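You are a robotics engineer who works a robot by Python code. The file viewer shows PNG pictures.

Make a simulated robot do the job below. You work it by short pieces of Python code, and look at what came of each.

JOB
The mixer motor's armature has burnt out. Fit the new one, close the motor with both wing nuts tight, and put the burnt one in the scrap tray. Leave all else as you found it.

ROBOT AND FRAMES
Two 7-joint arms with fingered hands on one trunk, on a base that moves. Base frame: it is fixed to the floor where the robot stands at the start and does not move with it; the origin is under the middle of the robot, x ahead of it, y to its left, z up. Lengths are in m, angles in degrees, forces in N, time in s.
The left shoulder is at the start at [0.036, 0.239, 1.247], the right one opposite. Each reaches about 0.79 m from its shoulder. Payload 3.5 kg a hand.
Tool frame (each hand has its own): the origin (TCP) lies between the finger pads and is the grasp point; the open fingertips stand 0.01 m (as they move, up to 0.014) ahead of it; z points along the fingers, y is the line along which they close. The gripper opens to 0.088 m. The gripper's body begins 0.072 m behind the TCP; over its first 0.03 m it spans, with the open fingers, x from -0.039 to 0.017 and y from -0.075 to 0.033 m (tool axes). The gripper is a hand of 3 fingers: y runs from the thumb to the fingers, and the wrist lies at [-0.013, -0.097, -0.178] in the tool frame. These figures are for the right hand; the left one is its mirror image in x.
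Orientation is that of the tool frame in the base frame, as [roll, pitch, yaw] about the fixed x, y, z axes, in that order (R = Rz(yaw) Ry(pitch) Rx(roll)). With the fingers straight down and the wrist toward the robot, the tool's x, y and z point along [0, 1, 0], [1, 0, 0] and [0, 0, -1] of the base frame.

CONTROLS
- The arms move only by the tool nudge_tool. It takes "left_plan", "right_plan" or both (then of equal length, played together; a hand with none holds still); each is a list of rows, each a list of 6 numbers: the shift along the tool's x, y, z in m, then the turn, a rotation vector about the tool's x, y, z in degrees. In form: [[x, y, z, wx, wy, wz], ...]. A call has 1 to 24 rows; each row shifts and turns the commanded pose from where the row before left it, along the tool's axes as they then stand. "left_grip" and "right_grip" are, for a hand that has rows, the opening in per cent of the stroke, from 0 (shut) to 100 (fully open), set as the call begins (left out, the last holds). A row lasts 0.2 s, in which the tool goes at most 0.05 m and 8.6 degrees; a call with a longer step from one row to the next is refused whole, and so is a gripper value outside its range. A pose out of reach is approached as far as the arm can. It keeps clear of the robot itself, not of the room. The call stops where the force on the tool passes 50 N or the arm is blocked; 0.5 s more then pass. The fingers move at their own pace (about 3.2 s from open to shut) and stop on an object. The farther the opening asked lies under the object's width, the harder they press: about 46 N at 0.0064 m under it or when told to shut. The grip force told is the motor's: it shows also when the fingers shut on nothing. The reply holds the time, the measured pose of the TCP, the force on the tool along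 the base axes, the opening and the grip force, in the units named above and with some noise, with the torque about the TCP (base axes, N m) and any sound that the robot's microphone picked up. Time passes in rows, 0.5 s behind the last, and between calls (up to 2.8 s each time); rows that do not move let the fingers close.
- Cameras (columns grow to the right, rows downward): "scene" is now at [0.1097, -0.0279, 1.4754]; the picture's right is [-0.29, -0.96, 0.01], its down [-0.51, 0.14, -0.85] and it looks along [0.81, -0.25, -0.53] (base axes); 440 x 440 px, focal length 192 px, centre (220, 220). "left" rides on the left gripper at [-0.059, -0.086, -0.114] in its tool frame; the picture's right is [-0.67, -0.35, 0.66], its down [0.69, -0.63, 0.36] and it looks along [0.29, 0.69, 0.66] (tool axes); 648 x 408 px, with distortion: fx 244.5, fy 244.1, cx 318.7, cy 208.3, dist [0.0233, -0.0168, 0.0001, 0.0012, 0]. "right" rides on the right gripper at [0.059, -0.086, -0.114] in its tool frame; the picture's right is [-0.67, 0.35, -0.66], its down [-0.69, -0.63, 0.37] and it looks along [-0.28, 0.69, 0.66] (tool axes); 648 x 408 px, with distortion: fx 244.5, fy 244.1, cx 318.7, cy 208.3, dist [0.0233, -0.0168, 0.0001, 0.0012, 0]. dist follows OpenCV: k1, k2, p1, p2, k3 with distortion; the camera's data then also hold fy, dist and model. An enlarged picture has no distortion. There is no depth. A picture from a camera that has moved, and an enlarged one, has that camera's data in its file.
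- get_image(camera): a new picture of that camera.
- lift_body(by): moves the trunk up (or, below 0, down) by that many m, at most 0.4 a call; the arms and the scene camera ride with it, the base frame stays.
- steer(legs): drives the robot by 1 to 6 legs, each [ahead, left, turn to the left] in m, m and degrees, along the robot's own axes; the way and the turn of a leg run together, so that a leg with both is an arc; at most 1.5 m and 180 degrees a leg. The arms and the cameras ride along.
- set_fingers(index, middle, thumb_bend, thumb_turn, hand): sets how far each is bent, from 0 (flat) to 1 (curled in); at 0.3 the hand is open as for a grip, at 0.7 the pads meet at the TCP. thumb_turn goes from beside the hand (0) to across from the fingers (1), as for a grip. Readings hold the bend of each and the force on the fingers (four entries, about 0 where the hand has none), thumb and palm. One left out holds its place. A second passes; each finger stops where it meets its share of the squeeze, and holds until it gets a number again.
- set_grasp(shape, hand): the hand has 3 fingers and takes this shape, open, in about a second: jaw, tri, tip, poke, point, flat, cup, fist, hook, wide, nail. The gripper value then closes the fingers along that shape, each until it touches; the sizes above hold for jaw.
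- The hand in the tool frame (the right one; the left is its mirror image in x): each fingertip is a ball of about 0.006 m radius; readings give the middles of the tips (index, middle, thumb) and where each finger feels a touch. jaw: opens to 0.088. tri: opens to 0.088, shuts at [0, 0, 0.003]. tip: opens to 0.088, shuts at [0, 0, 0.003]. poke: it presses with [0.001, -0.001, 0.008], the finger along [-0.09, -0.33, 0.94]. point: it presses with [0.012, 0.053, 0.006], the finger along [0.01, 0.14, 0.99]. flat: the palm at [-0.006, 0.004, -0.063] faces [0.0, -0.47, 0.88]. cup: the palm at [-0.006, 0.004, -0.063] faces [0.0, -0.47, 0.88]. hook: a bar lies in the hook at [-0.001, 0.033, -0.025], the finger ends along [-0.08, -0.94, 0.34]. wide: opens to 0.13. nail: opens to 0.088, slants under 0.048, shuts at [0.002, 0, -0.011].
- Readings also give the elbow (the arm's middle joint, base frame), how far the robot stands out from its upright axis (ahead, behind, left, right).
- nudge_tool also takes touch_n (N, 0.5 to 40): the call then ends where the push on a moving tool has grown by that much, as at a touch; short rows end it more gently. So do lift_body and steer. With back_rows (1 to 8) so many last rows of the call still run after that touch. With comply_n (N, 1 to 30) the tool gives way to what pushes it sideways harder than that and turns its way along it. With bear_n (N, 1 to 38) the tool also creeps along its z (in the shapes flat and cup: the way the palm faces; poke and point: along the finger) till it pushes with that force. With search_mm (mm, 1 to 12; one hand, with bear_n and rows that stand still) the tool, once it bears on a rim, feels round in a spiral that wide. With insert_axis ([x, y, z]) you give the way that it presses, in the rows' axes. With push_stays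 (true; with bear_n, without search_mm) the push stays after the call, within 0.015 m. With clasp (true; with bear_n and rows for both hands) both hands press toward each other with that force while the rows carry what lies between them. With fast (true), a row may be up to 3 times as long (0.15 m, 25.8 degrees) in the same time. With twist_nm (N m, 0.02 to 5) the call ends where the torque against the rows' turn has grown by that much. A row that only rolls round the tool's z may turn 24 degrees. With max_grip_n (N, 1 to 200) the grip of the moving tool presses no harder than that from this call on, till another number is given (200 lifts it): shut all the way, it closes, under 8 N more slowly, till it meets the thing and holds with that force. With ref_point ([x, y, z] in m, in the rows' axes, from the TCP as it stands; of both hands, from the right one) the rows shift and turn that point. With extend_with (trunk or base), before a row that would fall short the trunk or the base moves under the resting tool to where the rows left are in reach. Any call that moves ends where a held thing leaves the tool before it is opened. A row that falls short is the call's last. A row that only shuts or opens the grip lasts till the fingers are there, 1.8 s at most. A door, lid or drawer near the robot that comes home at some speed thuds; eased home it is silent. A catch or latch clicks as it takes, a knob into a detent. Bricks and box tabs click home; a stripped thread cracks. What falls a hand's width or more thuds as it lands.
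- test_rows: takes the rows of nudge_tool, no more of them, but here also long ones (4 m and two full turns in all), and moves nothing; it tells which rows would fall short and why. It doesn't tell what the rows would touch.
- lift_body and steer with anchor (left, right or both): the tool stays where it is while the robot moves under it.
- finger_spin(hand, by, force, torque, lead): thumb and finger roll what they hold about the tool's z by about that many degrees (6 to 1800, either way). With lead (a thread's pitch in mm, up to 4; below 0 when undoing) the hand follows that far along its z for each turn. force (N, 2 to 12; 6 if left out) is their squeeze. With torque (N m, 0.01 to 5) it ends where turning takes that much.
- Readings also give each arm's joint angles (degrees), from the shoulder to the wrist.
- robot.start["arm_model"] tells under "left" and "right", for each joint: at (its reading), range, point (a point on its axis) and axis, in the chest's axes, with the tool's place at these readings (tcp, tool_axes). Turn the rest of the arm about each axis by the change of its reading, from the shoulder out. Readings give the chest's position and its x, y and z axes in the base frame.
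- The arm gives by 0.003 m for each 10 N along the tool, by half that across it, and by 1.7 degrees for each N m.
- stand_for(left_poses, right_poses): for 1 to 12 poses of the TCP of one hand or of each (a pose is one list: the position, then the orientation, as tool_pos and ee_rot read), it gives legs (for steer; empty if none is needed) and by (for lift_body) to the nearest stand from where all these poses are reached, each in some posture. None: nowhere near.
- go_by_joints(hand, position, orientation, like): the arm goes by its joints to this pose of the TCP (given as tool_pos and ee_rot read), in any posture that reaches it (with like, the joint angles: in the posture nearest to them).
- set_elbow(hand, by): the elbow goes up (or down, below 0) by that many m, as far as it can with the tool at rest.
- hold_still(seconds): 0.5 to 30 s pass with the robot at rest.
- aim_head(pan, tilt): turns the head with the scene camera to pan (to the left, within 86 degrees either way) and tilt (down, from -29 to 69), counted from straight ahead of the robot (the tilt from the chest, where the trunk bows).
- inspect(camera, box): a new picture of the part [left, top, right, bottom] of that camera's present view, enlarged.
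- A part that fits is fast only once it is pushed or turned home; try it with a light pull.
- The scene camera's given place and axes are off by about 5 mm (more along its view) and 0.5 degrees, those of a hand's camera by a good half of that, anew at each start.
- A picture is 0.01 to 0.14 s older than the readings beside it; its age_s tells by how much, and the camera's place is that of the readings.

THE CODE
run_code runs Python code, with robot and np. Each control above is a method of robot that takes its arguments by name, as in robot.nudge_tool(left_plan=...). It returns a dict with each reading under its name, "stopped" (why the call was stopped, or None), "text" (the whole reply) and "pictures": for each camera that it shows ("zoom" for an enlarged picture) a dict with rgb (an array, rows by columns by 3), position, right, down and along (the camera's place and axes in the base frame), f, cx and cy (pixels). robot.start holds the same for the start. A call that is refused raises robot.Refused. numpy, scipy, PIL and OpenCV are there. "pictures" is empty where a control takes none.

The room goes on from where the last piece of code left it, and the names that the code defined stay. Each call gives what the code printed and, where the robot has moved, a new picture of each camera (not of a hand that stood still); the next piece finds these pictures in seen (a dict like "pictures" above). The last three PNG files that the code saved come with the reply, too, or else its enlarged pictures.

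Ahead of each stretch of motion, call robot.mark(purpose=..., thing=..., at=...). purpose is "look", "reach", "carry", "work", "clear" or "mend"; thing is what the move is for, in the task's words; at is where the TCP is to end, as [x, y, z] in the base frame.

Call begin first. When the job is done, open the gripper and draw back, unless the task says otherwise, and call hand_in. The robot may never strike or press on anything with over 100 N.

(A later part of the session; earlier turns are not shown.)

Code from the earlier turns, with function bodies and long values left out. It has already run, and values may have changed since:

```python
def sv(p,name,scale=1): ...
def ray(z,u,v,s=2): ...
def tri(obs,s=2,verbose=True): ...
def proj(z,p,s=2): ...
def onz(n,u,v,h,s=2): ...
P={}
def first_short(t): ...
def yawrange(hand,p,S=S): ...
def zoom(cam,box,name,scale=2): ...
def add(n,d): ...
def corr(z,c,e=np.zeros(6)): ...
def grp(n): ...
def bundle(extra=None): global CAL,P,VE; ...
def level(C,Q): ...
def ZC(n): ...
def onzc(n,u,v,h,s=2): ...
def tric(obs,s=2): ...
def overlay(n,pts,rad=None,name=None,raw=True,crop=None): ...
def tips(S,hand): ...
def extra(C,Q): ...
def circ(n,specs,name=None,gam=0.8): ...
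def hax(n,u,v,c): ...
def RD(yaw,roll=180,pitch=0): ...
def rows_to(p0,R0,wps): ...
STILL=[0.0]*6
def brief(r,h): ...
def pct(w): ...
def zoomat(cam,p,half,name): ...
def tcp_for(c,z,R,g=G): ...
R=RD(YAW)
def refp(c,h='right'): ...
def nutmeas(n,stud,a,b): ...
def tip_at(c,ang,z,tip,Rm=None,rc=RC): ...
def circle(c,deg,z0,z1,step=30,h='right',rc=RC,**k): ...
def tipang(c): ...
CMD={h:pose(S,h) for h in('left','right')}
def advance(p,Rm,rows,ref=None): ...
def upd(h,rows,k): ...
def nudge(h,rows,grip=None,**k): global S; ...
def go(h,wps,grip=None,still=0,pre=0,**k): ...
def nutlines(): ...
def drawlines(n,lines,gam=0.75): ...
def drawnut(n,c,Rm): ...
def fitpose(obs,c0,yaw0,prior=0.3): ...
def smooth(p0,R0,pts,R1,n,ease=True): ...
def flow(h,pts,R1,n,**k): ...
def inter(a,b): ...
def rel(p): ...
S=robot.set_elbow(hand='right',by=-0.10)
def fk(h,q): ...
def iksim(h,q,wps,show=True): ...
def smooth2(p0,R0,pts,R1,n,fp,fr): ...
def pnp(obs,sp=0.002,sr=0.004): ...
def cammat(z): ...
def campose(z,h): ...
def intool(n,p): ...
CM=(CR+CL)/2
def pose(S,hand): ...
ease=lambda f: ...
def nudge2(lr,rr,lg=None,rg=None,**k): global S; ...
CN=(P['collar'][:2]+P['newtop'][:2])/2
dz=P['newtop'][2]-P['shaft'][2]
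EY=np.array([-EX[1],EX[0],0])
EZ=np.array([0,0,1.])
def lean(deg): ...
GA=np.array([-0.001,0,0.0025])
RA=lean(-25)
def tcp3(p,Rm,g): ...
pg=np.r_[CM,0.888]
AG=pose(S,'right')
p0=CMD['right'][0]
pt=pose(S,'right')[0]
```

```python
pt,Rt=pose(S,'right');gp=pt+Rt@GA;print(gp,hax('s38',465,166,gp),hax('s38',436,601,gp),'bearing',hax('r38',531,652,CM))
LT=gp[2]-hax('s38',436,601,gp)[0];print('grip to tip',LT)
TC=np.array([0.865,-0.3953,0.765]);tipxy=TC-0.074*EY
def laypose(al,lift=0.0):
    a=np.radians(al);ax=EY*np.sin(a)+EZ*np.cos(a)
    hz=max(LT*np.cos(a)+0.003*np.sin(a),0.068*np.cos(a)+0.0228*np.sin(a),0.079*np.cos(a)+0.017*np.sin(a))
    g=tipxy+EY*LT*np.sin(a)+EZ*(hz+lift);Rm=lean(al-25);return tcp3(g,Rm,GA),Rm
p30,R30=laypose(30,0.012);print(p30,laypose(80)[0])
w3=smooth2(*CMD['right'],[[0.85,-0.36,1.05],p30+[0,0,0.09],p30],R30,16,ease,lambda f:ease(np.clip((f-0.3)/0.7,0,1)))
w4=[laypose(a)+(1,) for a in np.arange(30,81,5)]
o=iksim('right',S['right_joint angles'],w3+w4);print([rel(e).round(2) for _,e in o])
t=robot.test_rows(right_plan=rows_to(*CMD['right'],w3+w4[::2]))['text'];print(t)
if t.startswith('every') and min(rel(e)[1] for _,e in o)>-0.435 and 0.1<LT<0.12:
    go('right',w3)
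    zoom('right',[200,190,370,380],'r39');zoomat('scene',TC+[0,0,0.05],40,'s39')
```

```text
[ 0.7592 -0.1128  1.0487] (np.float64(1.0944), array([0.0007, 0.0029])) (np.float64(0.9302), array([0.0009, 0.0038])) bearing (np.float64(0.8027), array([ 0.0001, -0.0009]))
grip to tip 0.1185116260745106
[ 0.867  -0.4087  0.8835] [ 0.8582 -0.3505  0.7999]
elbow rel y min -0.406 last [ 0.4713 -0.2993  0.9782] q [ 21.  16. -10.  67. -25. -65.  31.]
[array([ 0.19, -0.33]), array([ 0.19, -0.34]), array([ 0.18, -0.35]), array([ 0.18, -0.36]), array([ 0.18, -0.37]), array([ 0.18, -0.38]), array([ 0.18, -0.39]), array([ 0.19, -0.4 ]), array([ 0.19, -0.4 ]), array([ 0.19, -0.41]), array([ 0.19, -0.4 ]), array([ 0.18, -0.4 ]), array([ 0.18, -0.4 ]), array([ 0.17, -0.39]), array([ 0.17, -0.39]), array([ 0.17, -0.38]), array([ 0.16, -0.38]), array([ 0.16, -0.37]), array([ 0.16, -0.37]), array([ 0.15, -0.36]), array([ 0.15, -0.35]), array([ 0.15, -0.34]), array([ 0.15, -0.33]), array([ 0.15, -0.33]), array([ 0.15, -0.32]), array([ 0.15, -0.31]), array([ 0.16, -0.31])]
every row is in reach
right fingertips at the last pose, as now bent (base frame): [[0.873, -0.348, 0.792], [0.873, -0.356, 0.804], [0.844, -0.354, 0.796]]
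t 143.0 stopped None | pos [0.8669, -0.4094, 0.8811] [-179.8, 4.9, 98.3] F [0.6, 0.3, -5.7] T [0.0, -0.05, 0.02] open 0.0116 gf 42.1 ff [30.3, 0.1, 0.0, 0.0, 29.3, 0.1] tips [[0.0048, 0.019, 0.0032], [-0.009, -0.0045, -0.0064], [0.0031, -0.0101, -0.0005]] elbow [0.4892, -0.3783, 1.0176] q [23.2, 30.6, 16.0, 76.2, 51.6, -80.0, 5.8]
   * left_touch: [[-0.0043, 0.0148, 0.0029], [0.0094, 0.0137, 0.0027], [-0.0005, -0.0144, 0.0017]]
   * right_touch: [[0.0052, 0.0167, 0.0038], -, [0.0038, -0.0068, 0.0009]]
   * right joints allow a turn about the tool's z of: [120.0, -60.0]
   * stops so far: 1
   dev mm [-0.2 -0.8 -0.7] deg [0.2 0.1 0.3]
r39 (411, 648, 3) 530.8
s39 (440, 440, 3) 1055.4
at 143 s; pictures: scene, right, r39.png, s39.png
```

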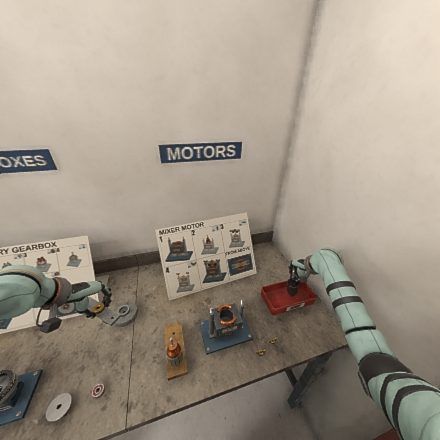

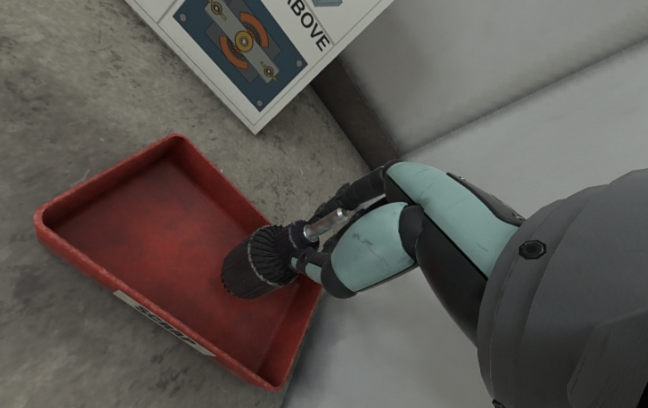

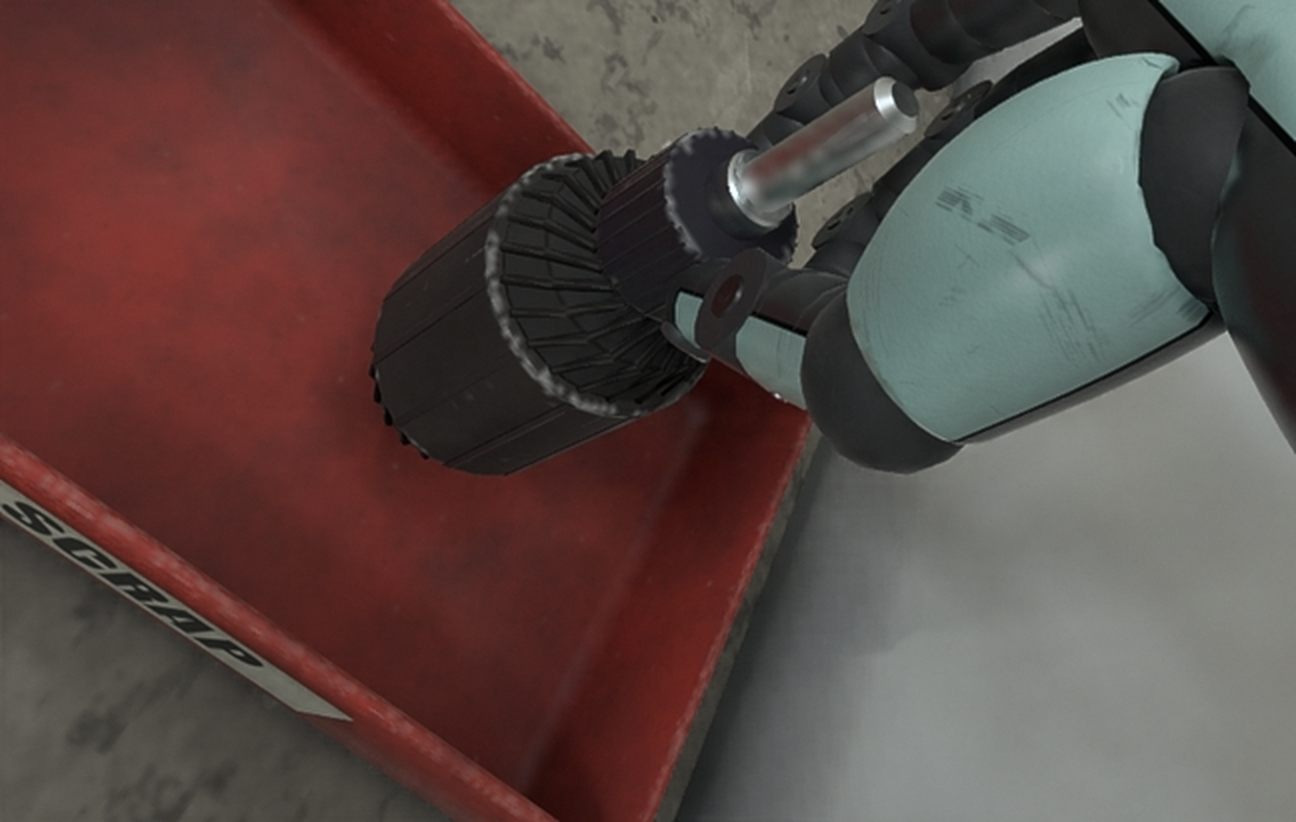

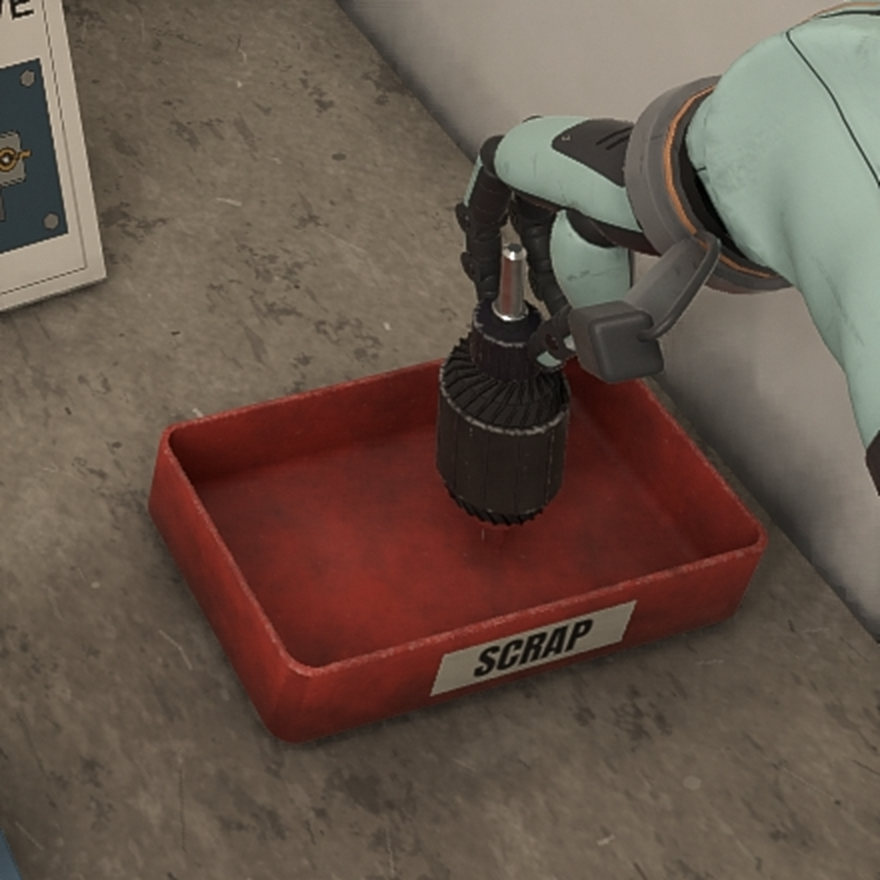

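```python
pt,Rt=pose(S,'right');GP=np.array([0.0045,0.005,0.0023]);gp=pt+Rt@GP;print(S['stands out'],gp,hax('s39',513,249,gp),hax('s39',492,536,gp))
g1=TC-0.068*EY;g1[2]=gp[2]+0.007;R14=lean(13)
w=[(tcp3(gp+[0,0,0.005],Rt,GP),CMD['right'][1],1)]
w+=smooth2(w[0][0],w[0][1],[tcp3(g1,R14,GP)],R14,7,ease,ease)
iksim('right',S['right_joint angles'],w)
go('right',w);print(S['stands out'])
go('right',[(CMD['right'][0]-[0,0,0.022],R14,11)],touch_n=4)
zoom('right',[200,190,370,380],'r40');zoomat('scene',TC+[0,0,0.05],40,'s40')
```

```text
[0.573, 0.258, 0.536, 0.523] [ 0.8712 -0.4044  0.8784] (np.float64(0.9155), array([0.0049, 0.0064])) (np.float64(0.7717), array([-0.0092, -0.0113]))
elbow rel y min -0.405 last [ 0.4915 -0.3967  1.0304] q [ 23.  35.  16.  71.  48. -74.  -1.]
t 145.3 stopped stopped in row 8 (right hand): the held thing left the tool; the commanded pose is now the measured one | pos [0.8701, -0.4677, 0.8863] [-179.9, 13.0, 98.5] F [0.2, 0.8, 0.3] T [0.0, 0.01, 0.01] open 0.0005 gf 0.0 ff [0.0, 0.0, 0.0, 0.1, 0.0, 0.0] tips [[0.0056, 0.0074, 0.0029], [-0.0079, -0.0056, -0.0036], [-0.0003, 0.0036, -0.0022]] elbow [0.4889, -0.3965, 1.0285] q [23.4, 34.5, 16.9, 71.8, 48.1, -74.9, -1.6]
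   * left_touch: [[-0.0051, 0.0137, 0.0033], [0.0086, 0.0139, 0.0026], [-0.0011, -0.0134, 0.0025]]
   * right joints allow a turn about the tool's z of: [120.0, -60.0]
   * stops so far: 1
   * stopped in row 8 (right hand): the held thing left the tool; the commanded pose is now the measured one
   dev mm [-0.7 -0.7 -2.4] deg [0.1 0.  0.1]
[0.564, 0.258, 0.537, 0.554]
t 148.2 stopped None | pos [0.8702, -0.4682, 0.8654] [-179.8, 13.0, 98.5] F [-0.1, -0.5, 0.2] T [0.01, -0.02, -0.03] open 0.0 gf 3.0 ff [0.0, 0.0, 0.0, 0.0, 0.0, 0.1] tips [[0.0054, 0.0067, 0.0042], [-0.009, -0.0008, 0.0023], [0.0016, 0.0007, 0.0006]] elbow [0.4882, -0.3952, 1.026] q [23.2, 33.9, 16.1, 68.5, 46.8, -70.4, -4.1]
   * left_touch: [[-0.0048, 0.0139, 0.0028], [0.0089, 0.0145, 0.0033], [-0.0011, -0.0142, 0.0023]]
   * right joints allow a turn about the tool's z of: [110.0, -50.0]
   * stops so far: 1
   dev mm [ 0.1 -0.3  1.1] deg [0.2 0.  0.1]
r40 (411, 648, 3) 530.8
s40 (440, 440, 3) 1055.4
at 148 s; pictures: scene, right, r40.png, s40.png
```

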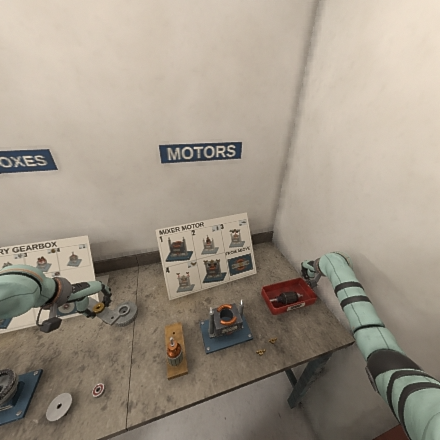

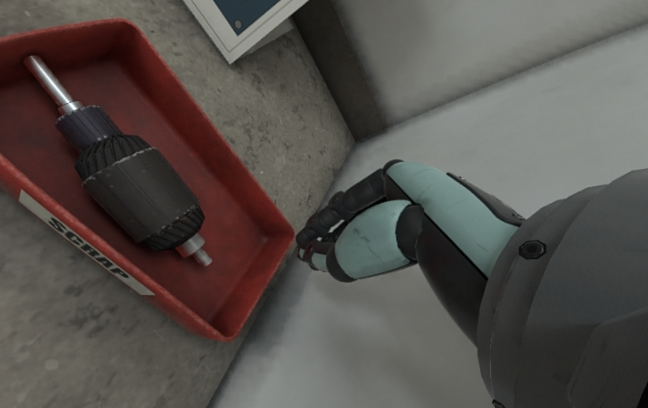

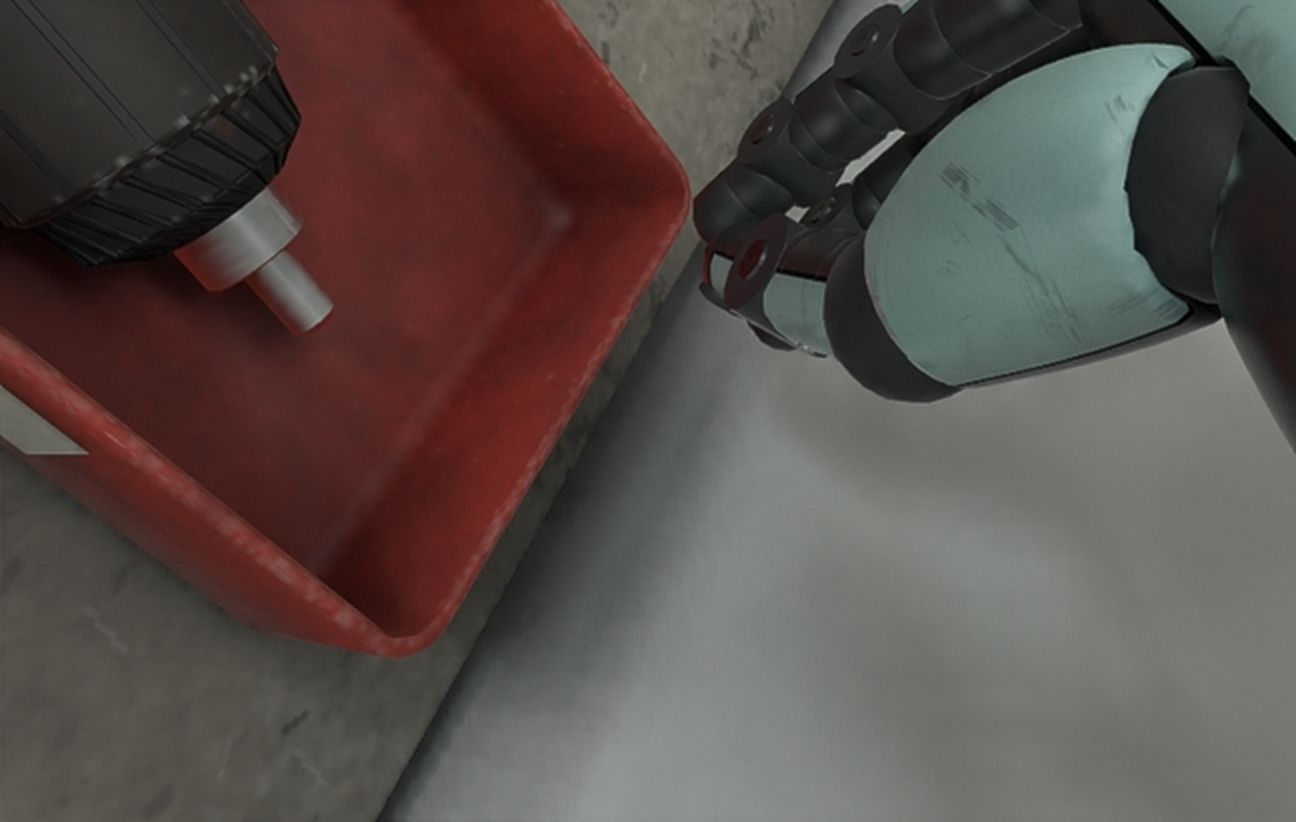

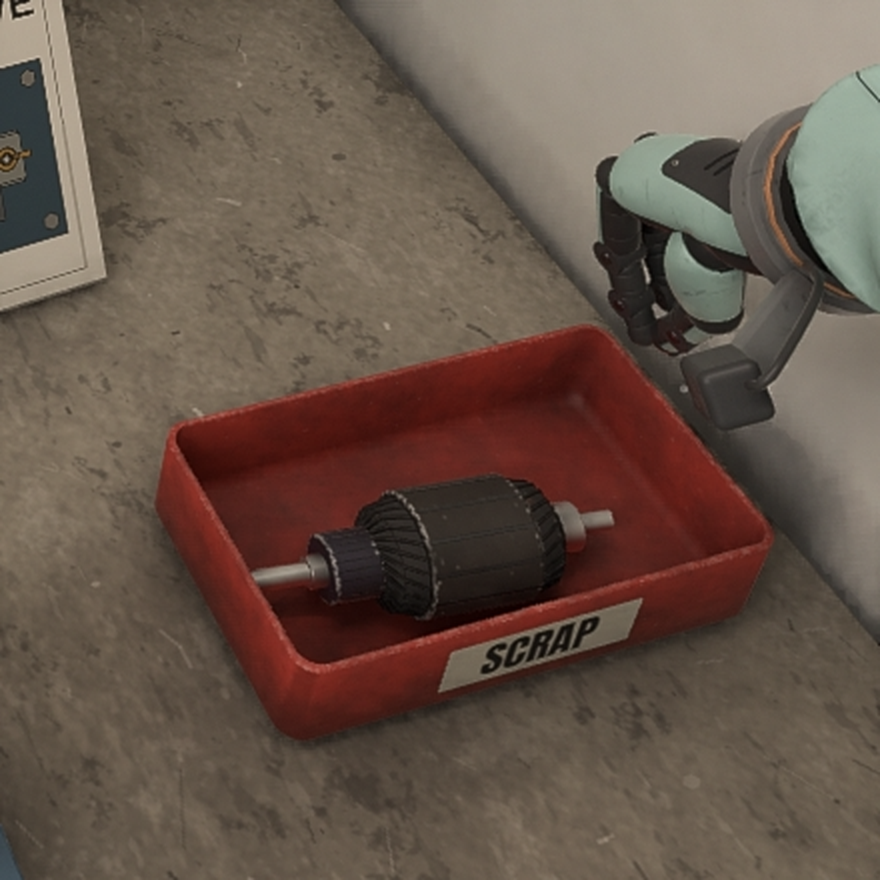

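```python
GA=np.array([-0.0017,0,0.0025]);pn=np.r_[CN,0.887+dz]
w=smooth2(*CMD['right'],[[0.85,-0.40,0.985],tcp3(pn+[0,0,0.125],R,GA),tcp3(pn+[0,0,0.06],R,GA)],R,18,ease,lambda f:ease(f))
o=iksim('right',S['right_joint angles'],w)
t=robot.test_rows(right_plan=rows_to(*CMD['right'],w)+[[0,0,0.06,0,0,0],[0,0,-0.14,0,0,0]])['text'];print(t)
if t.startswith('every') and min(rel(e)[1] for _,e in o)>-0.435:
    robot.mark(purpose='reach',thing='new armature',at=list(tcp3(pn,R,GA)))
    go('right',w,grip=pct(0.036))
    zoomat('right',pn,80,'r41');zoomat('left',pn,60,'l41')
    for n in('r41','l41'):overlay(n,tips(S,'right')+[P[k] for k in('newtop','collar','blkHole','blkFR')],[.0052,.0052,.0062]+[.002]*4,raw=False)
```

```text
elbow rel y min -0.398 last [ 0.429  -0.1605  0.971 ] q [  21.  -10.  -34.  107.   19. -119.   74.]
every row is in reach
right fingertips at the last pose, as now bent (base frame): [[0.685, 0.066, 1.017], [0.679, 0.05, 1.019], [0.678, 0.06, 1.02]]
t 152.8 stopped None | pos [0.6774, 0.0597, 0.9426] [-180.0, 0.0, 98.8] F [-0.8, -0.5, -0.3] T [-0.04, -0.02, 0.02] open 0.0365 gf 0.1 ff [0.1, 0.0, 0.0, 0.0, 0.0, 0.0] tips [[0.0049, 0.0241, 0.0041], [-0.0086, 0.0237, 0.0032], [-0.0006, -0.0244, 0.0014]] elbow [0.5412, -0.2369, 1.0247] q [41.1, 12.7, -53.0, 109.6, 51.0, -127.6, 110.5]
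   * left_touch: [[-0.0041, 0.0133, 0.0027], [0.0096, 0.0146, 0.0034], [-0.0016, -0.0142, 0.0022]]
   * right joints allow a turn about the tool's z of: [30.0, -320.0]
   * stops so far: 1
   dev mm [-1.7  0.4  4.5] deg [ 0.  -0.  -0.2]
r41 (411, 648, 3) 630.2
l41 (411, 648, 3) 825.5
at 153 s; pictures: scene, right, l41.png, o_r41.png, o_l41.png
```

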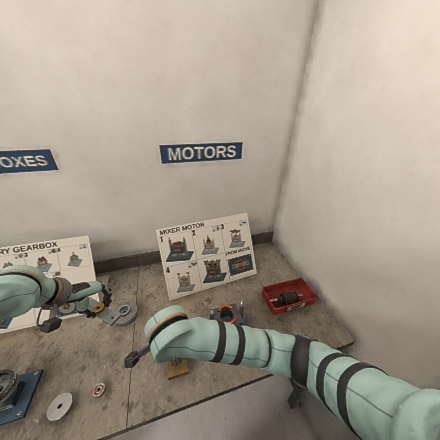

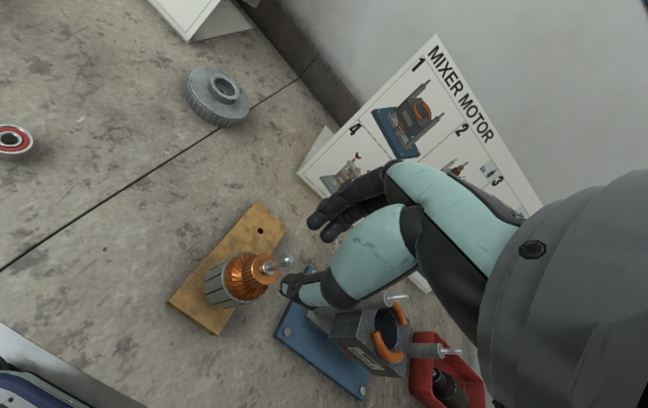

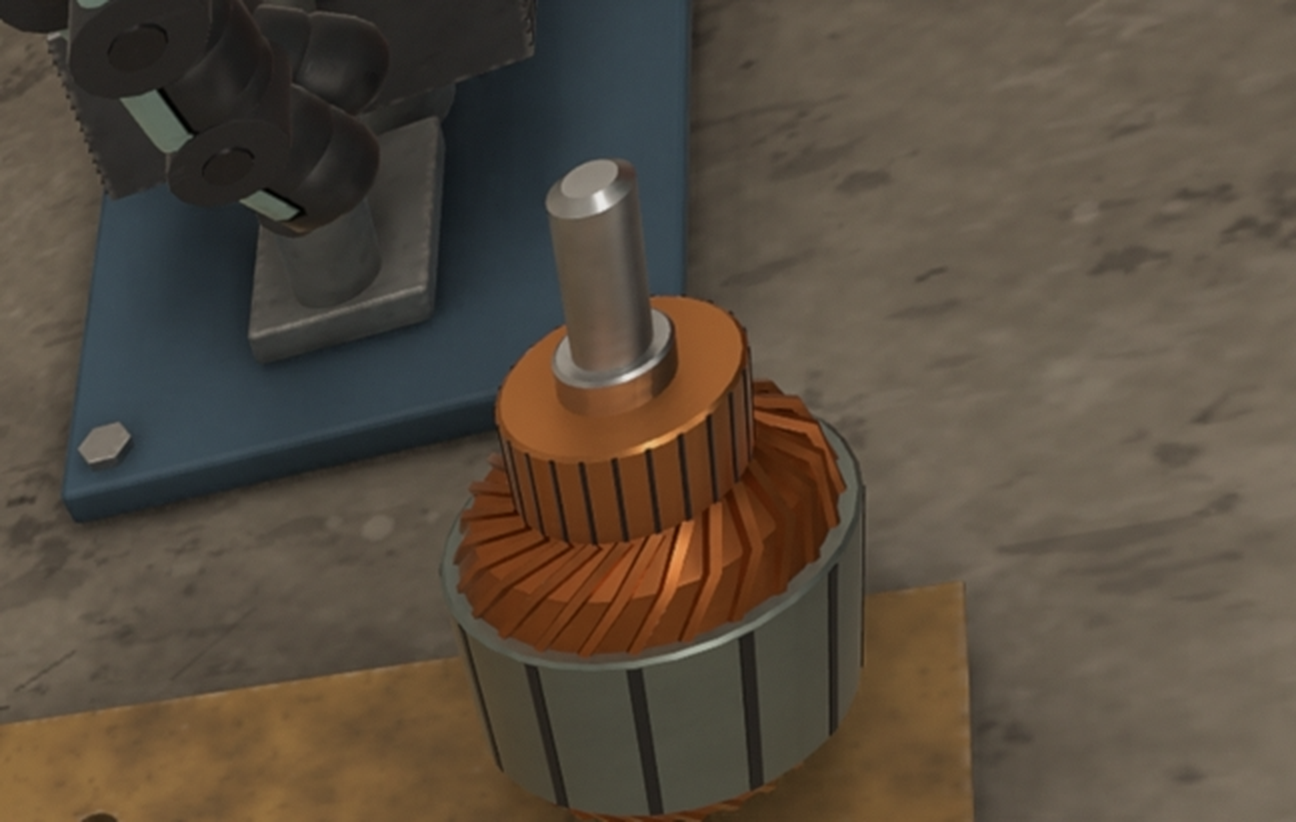

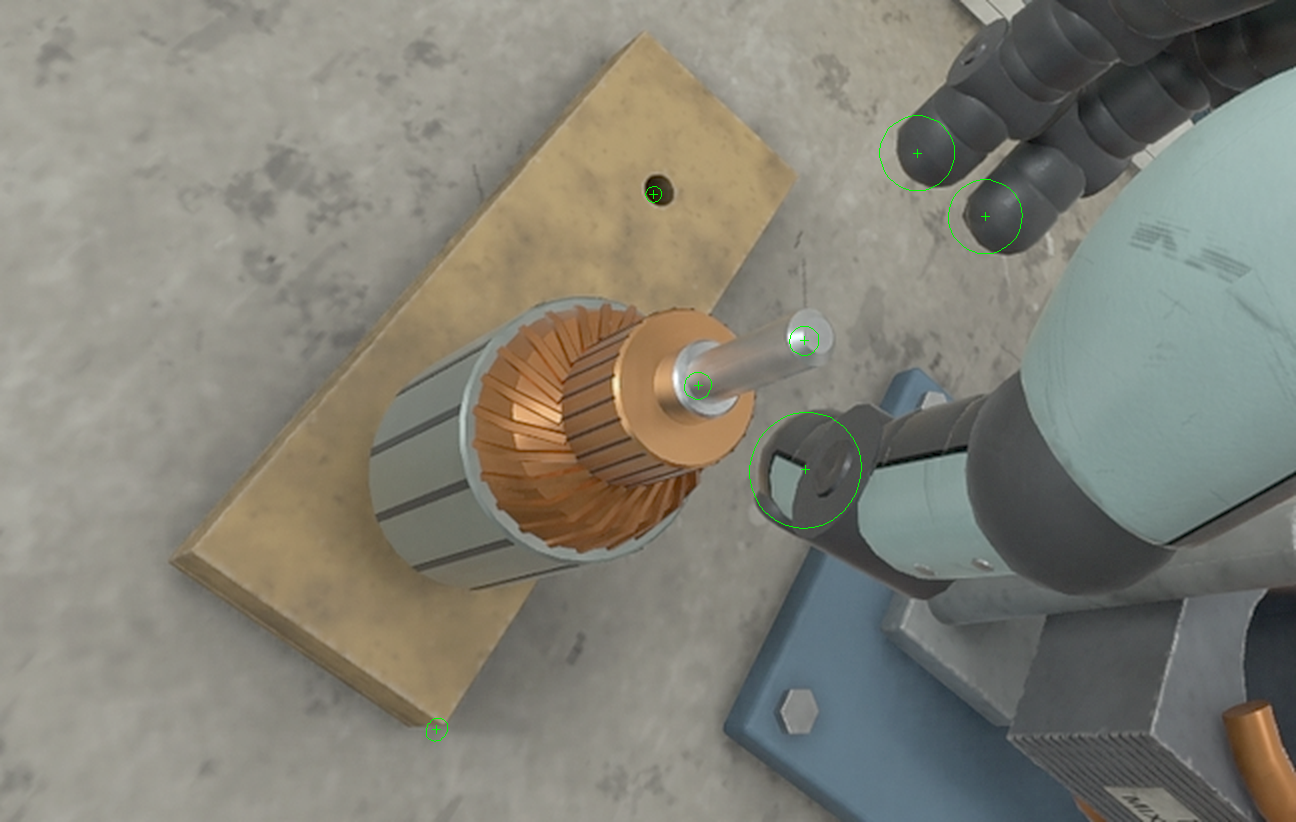

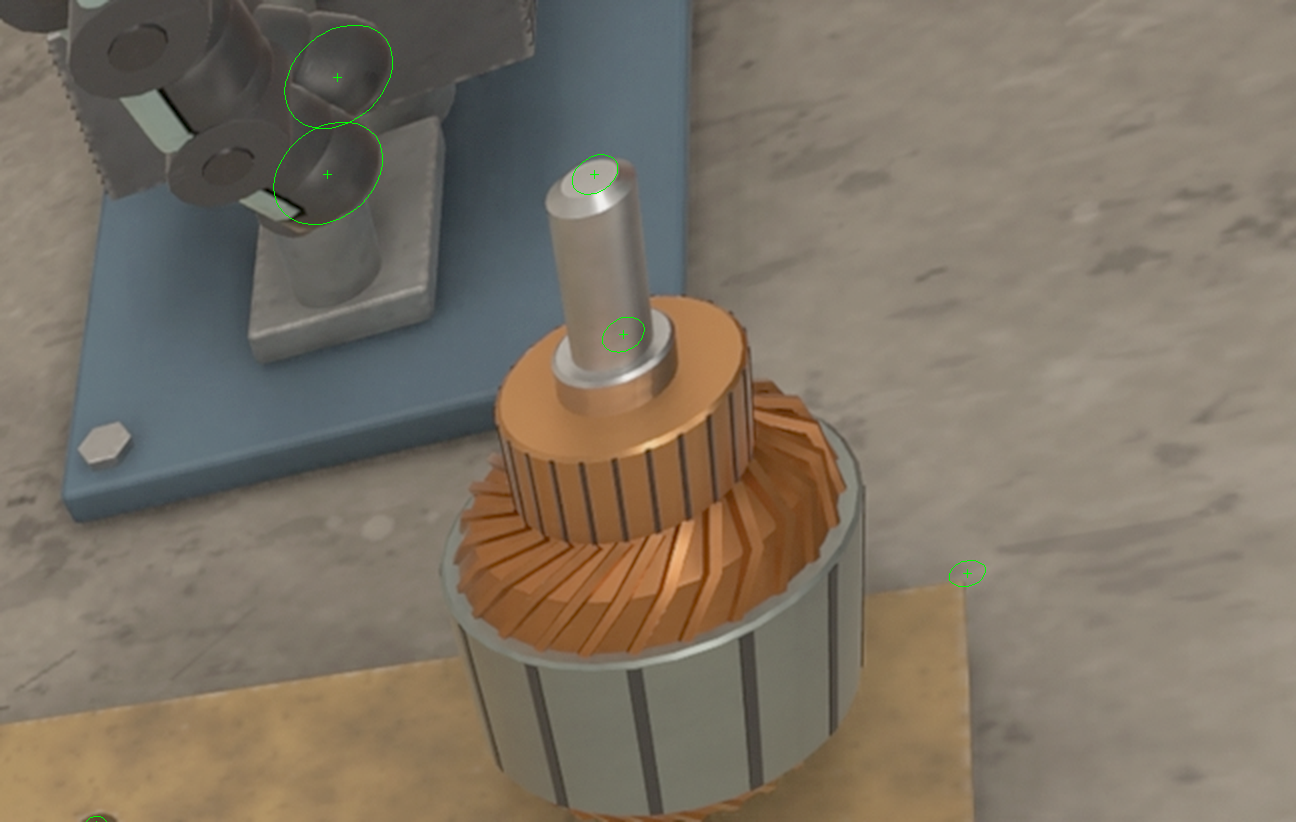

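```python
_pc={}
def pose(S_,hand):
    key=(S_['time_s'],hand)
    if key not in _pc:_pc[key]=campose(robot.get_image(camera=hand)['pictures'][hand],hand)
    return _pc[key]
print(pose(S,'right')[0],CMD['right'][0])
a=tric([('r41',816,336),('l41',589,179)]);b=tric([('r41',708,379),('l41',613,348)]);print(a,b)
CN=(a[0][:2]+b[0][:2])/2;CN=(CN+onzc('r41',708,379,P['collar'][2])[:2])/2;pn=np.r_[CN,0.8865+dz];print(pn)
CMD['right']=((CMD['right'][0]+pose(S,'right')[0])/2,CMD['right'][1])
go('right',[(tcp3(pn+[0,0,0.02],R,GA),R,3),(tcp3(pn,R,GA),R,4)])
pt,Rt=pose(S,'right');print(Rt.T@(pn-pt))
zoomat('right',pn,60,'r42');zoomat('left',pn,60,'l42')
```

```text
[0.6795 0.0586 0.9428] [0.6787 0.0595 0.9395]
(array([0.6809, 0.0574, 0.919 ]), [np.float64(0.8), np.float64(0.8)]) (array([0.681 , 0.0574, 0.8897]), [np.float64(1.0), np.float64(1.0)])
[0.681  0.0573 0.8752]
t 154.6 stopped None | pos [0.6807, 0.0584, 0.8786] [-180.0, 0.0, 98.8] F [-0.1, 0.5, 0.7] T [-0.01, -0.03, -0.02] open 0.0365 gf 0.0 ff [0.0, 0.0, 0.0, 0.0, 0.0, 0.1] tips [[0.0049, 0.0241, 0.0041], [-0.0086, 0.0237, 0.0032], [-0.0006, -0.0244, 0.0014]] elbow [0.543, -0.252, 1.0193] q [40.3, 15.6, -60.8, 102.4, 41.2, -111.4, 107.9]
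   * left_touch: [[-0.0049, 0.0133, 0.0033], [0.0097, 0.0146, 0.0036], [-0.0003, -0.014, 0.0017]]
   * right joints allow a turn about the tool's z of: [40.0, -310.0]
   * stops so far: 1
   dev mm [ 0.7 -0.7 -0.5] deg [ 0.  -0.1 -0.2]
[-0.001  -0.0006  0.0022]
r42 (411, 648, 3) 838.3
l42 (411, 648, 3) 826.7
at 155 s; pictures: scene, right, r42.png, l42.png
```

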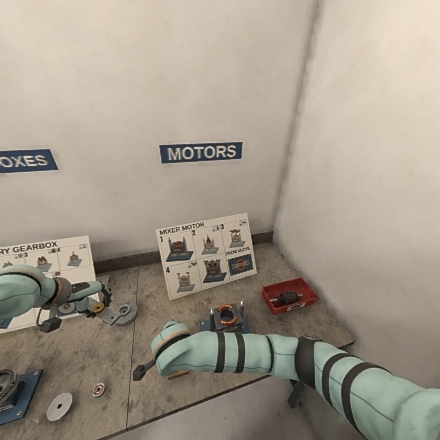

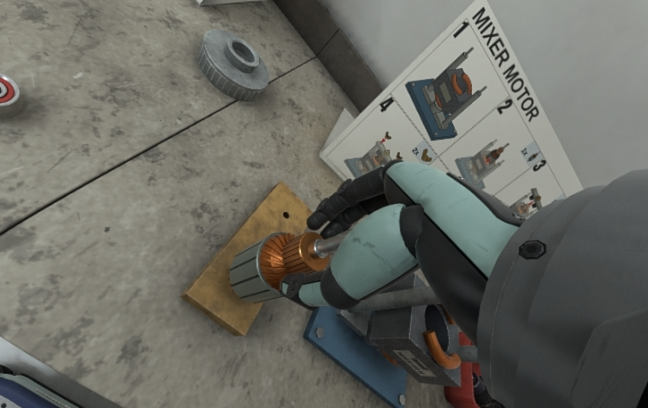

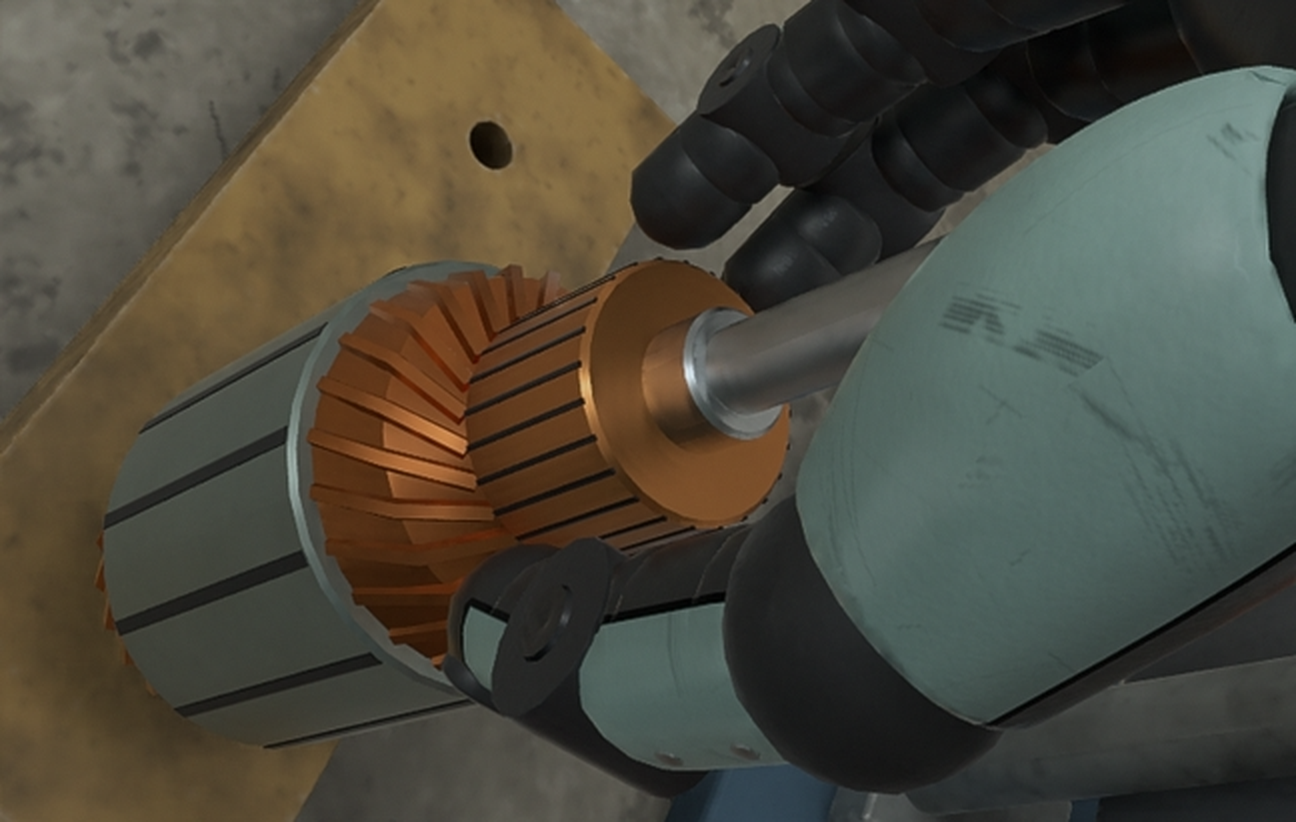

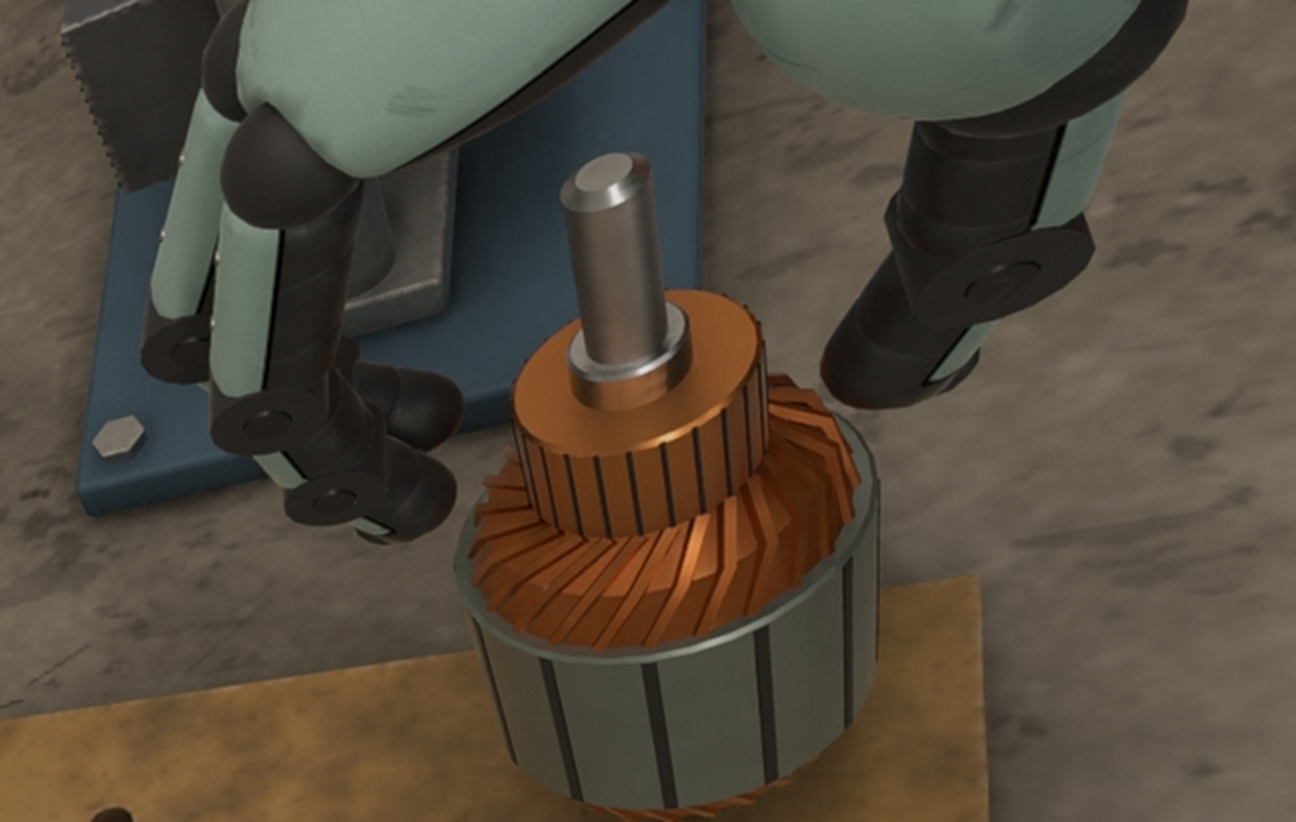

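```python
nudge('right',[[0.0005,-0.0003,0.0012,0,0,0]]+[STILL]*7,grip=0,max_grip_n=36)
NG=pose(S,'right');print(NG[0],NG[1].T@(pn-NG[0]));zoom('right',[220,200,350,320],'r43');zoom('left',[470,20,610,180],'l43')
robot.mark(purpose='carry',thing='new armature',at=list(tcp3(np.r_[CM,0.886],R,GA)))
go('right',[(CMD['right'][0]+[0,0,0.028],R,6)],touch_n=20)
zoom('right',[220,200,350,320],'r44');zoom('left',[470,20,610,180],'l44')
```

```text
t 156.7 stopped None | pos [0.6795, 0.059, 0.875] [-180.0, 0.0, 98.7] F [0.5, -0.4, -0.1] T [0.01, -0.04, 0.02] open 0.0133 gf 30.6 ff [17.4, 12.3, 0.0, 0.0, 26.4, 0.0] tips [[0.0071, 0.0099, 0.0033], [-0.0093, 0.0128, 0.003], [-0.001, -0.0161, 0.002]] elbow [0.5392, -0.2494, 1.0196] q [40.1, 15.5, -61.0, 102.3, 40.9, -111.3, 108.1]
   * left_mean force: [-0.36, -0.19, -1.46]
   * left_touch: [[-0.0045, 0.0137, 0.0032], [0.0082, 0.0144, 0.0028], [-0.0007, -0.0141, 0.0019]]
   * right_mean force: [0.19, 0.13, 0.32]
   * right_touch: [[0.0053, 0.008, 0.0027], [-0.0081, 0.0113, 0.0035], [-0.0009, -0.013, 0.0026]]
   * right joints allow a turn about the tool's z of: [40.0, -310.0]
   * stops so far: 1
   dev mm [-0.1  0.4  0.2] deg [ 0.  -0.1 -0.2]
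[0.6806 0.0595 0.8765] [-0.0023  0.0001  0.0013]
r43 (411, 648, 3) 838.3
l43 (411, 648, 3) 608.8
t 158.1 stopped stopped in row 6 (right hand): the held thing left the tool; the commanded pose is now the measured one | pos [0.6803, 0.0597, 0.9008] [-179.9, 0.0, 98.3] F [0.1, 0.1, 0.1] T [-0.01, 0.0, 0.02] open 0.0006 gf 0.1 ff [0.0, 0.0, 0.1, 0.0, 0.1, 0.1] tips [[0.0049, -0.0013, 0.0007], [-0.0105, 0.0036, 0.0024], [-0.0018, 0.0016, -0.002]] elbow [0.5383, -0.2439, 1.0151] q [40.1, 14.2, -57.5, 105.1, 44.3, -117.7, 108.7]
   * left_touch: [[-0.005, 0.0136, 0.0026], [0.0097, 0.0145, 0.003], [-0.0013, -0.0145, 0.0022]]
   * right joints allow a turn about the tool's z of: [40.0, -310.0]
   * stops so far: 1
   * stopped in row 6 (right hand): the held thing left the tool; the commanded pose is now the measured one
   dev mm [-1.   0.6 -3.4] deg [ 0.1 -0.1  0.2]
r44 (411, 648, 3) 838.3
l44 (411, 648, 3) 608.8
at 158 s; pictures: scene, right, l43.png, r44.png, l44.png
```

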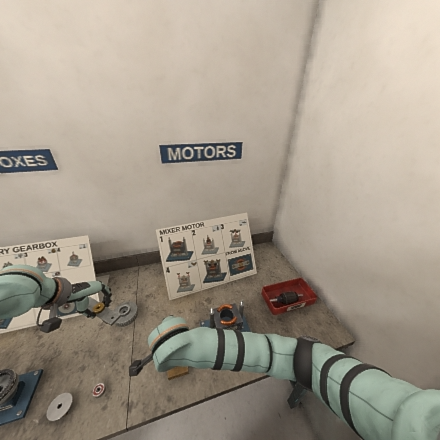

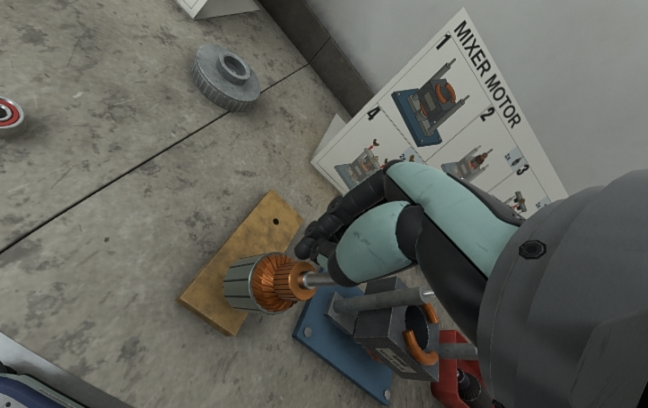

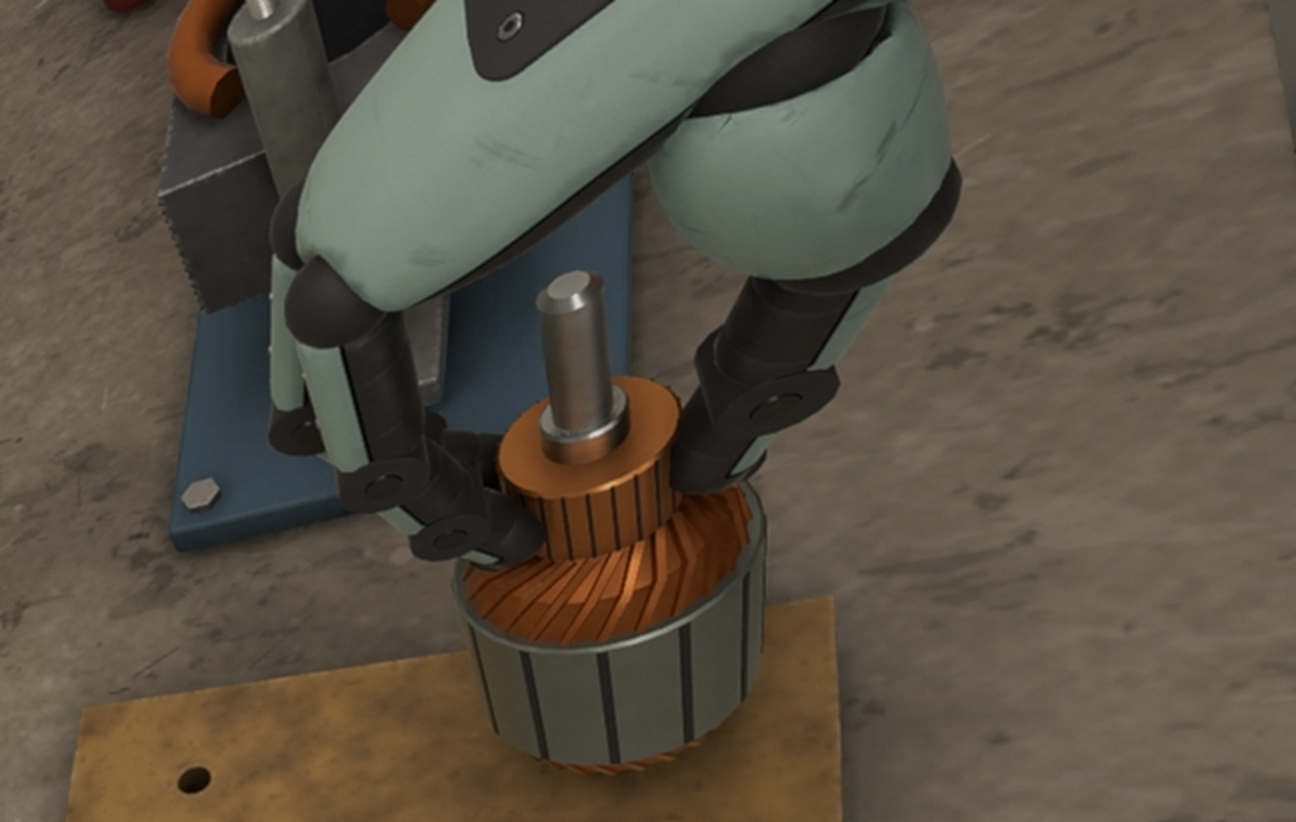

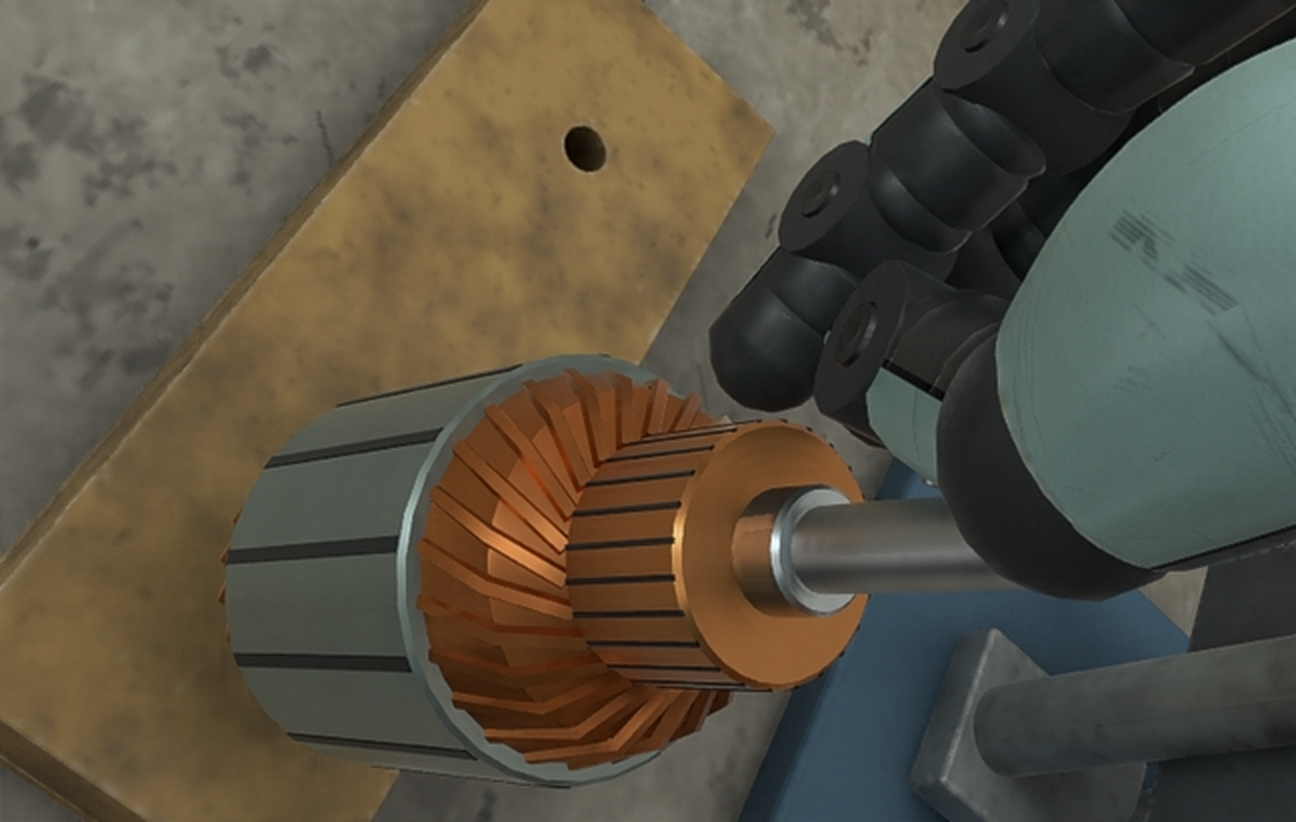

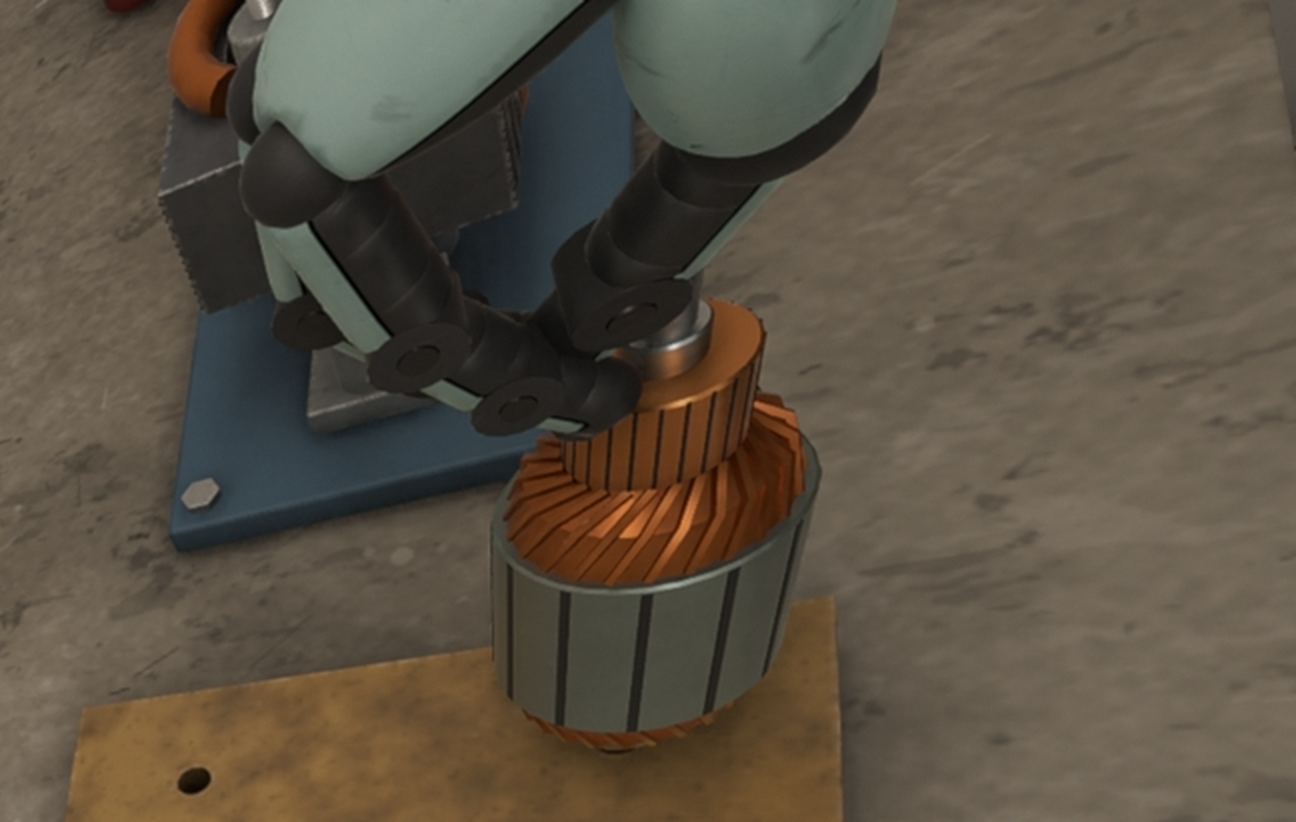

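```python
zoom('right',[200,210,360,340],'r45');zoom('left',[470,20,610,190],'l45');zoom('scene',[150,330,210,390],'s45')
print(robot.get_image(camera='right')['text'])
```

```text
r45 (411, 648, 3) 775.2
l45 (411, 648, 3) 574.2
s45 (440, 440, 3) 1407.2
taken
at 158 s; pictures: r45.png, l45.png, s45.png
```

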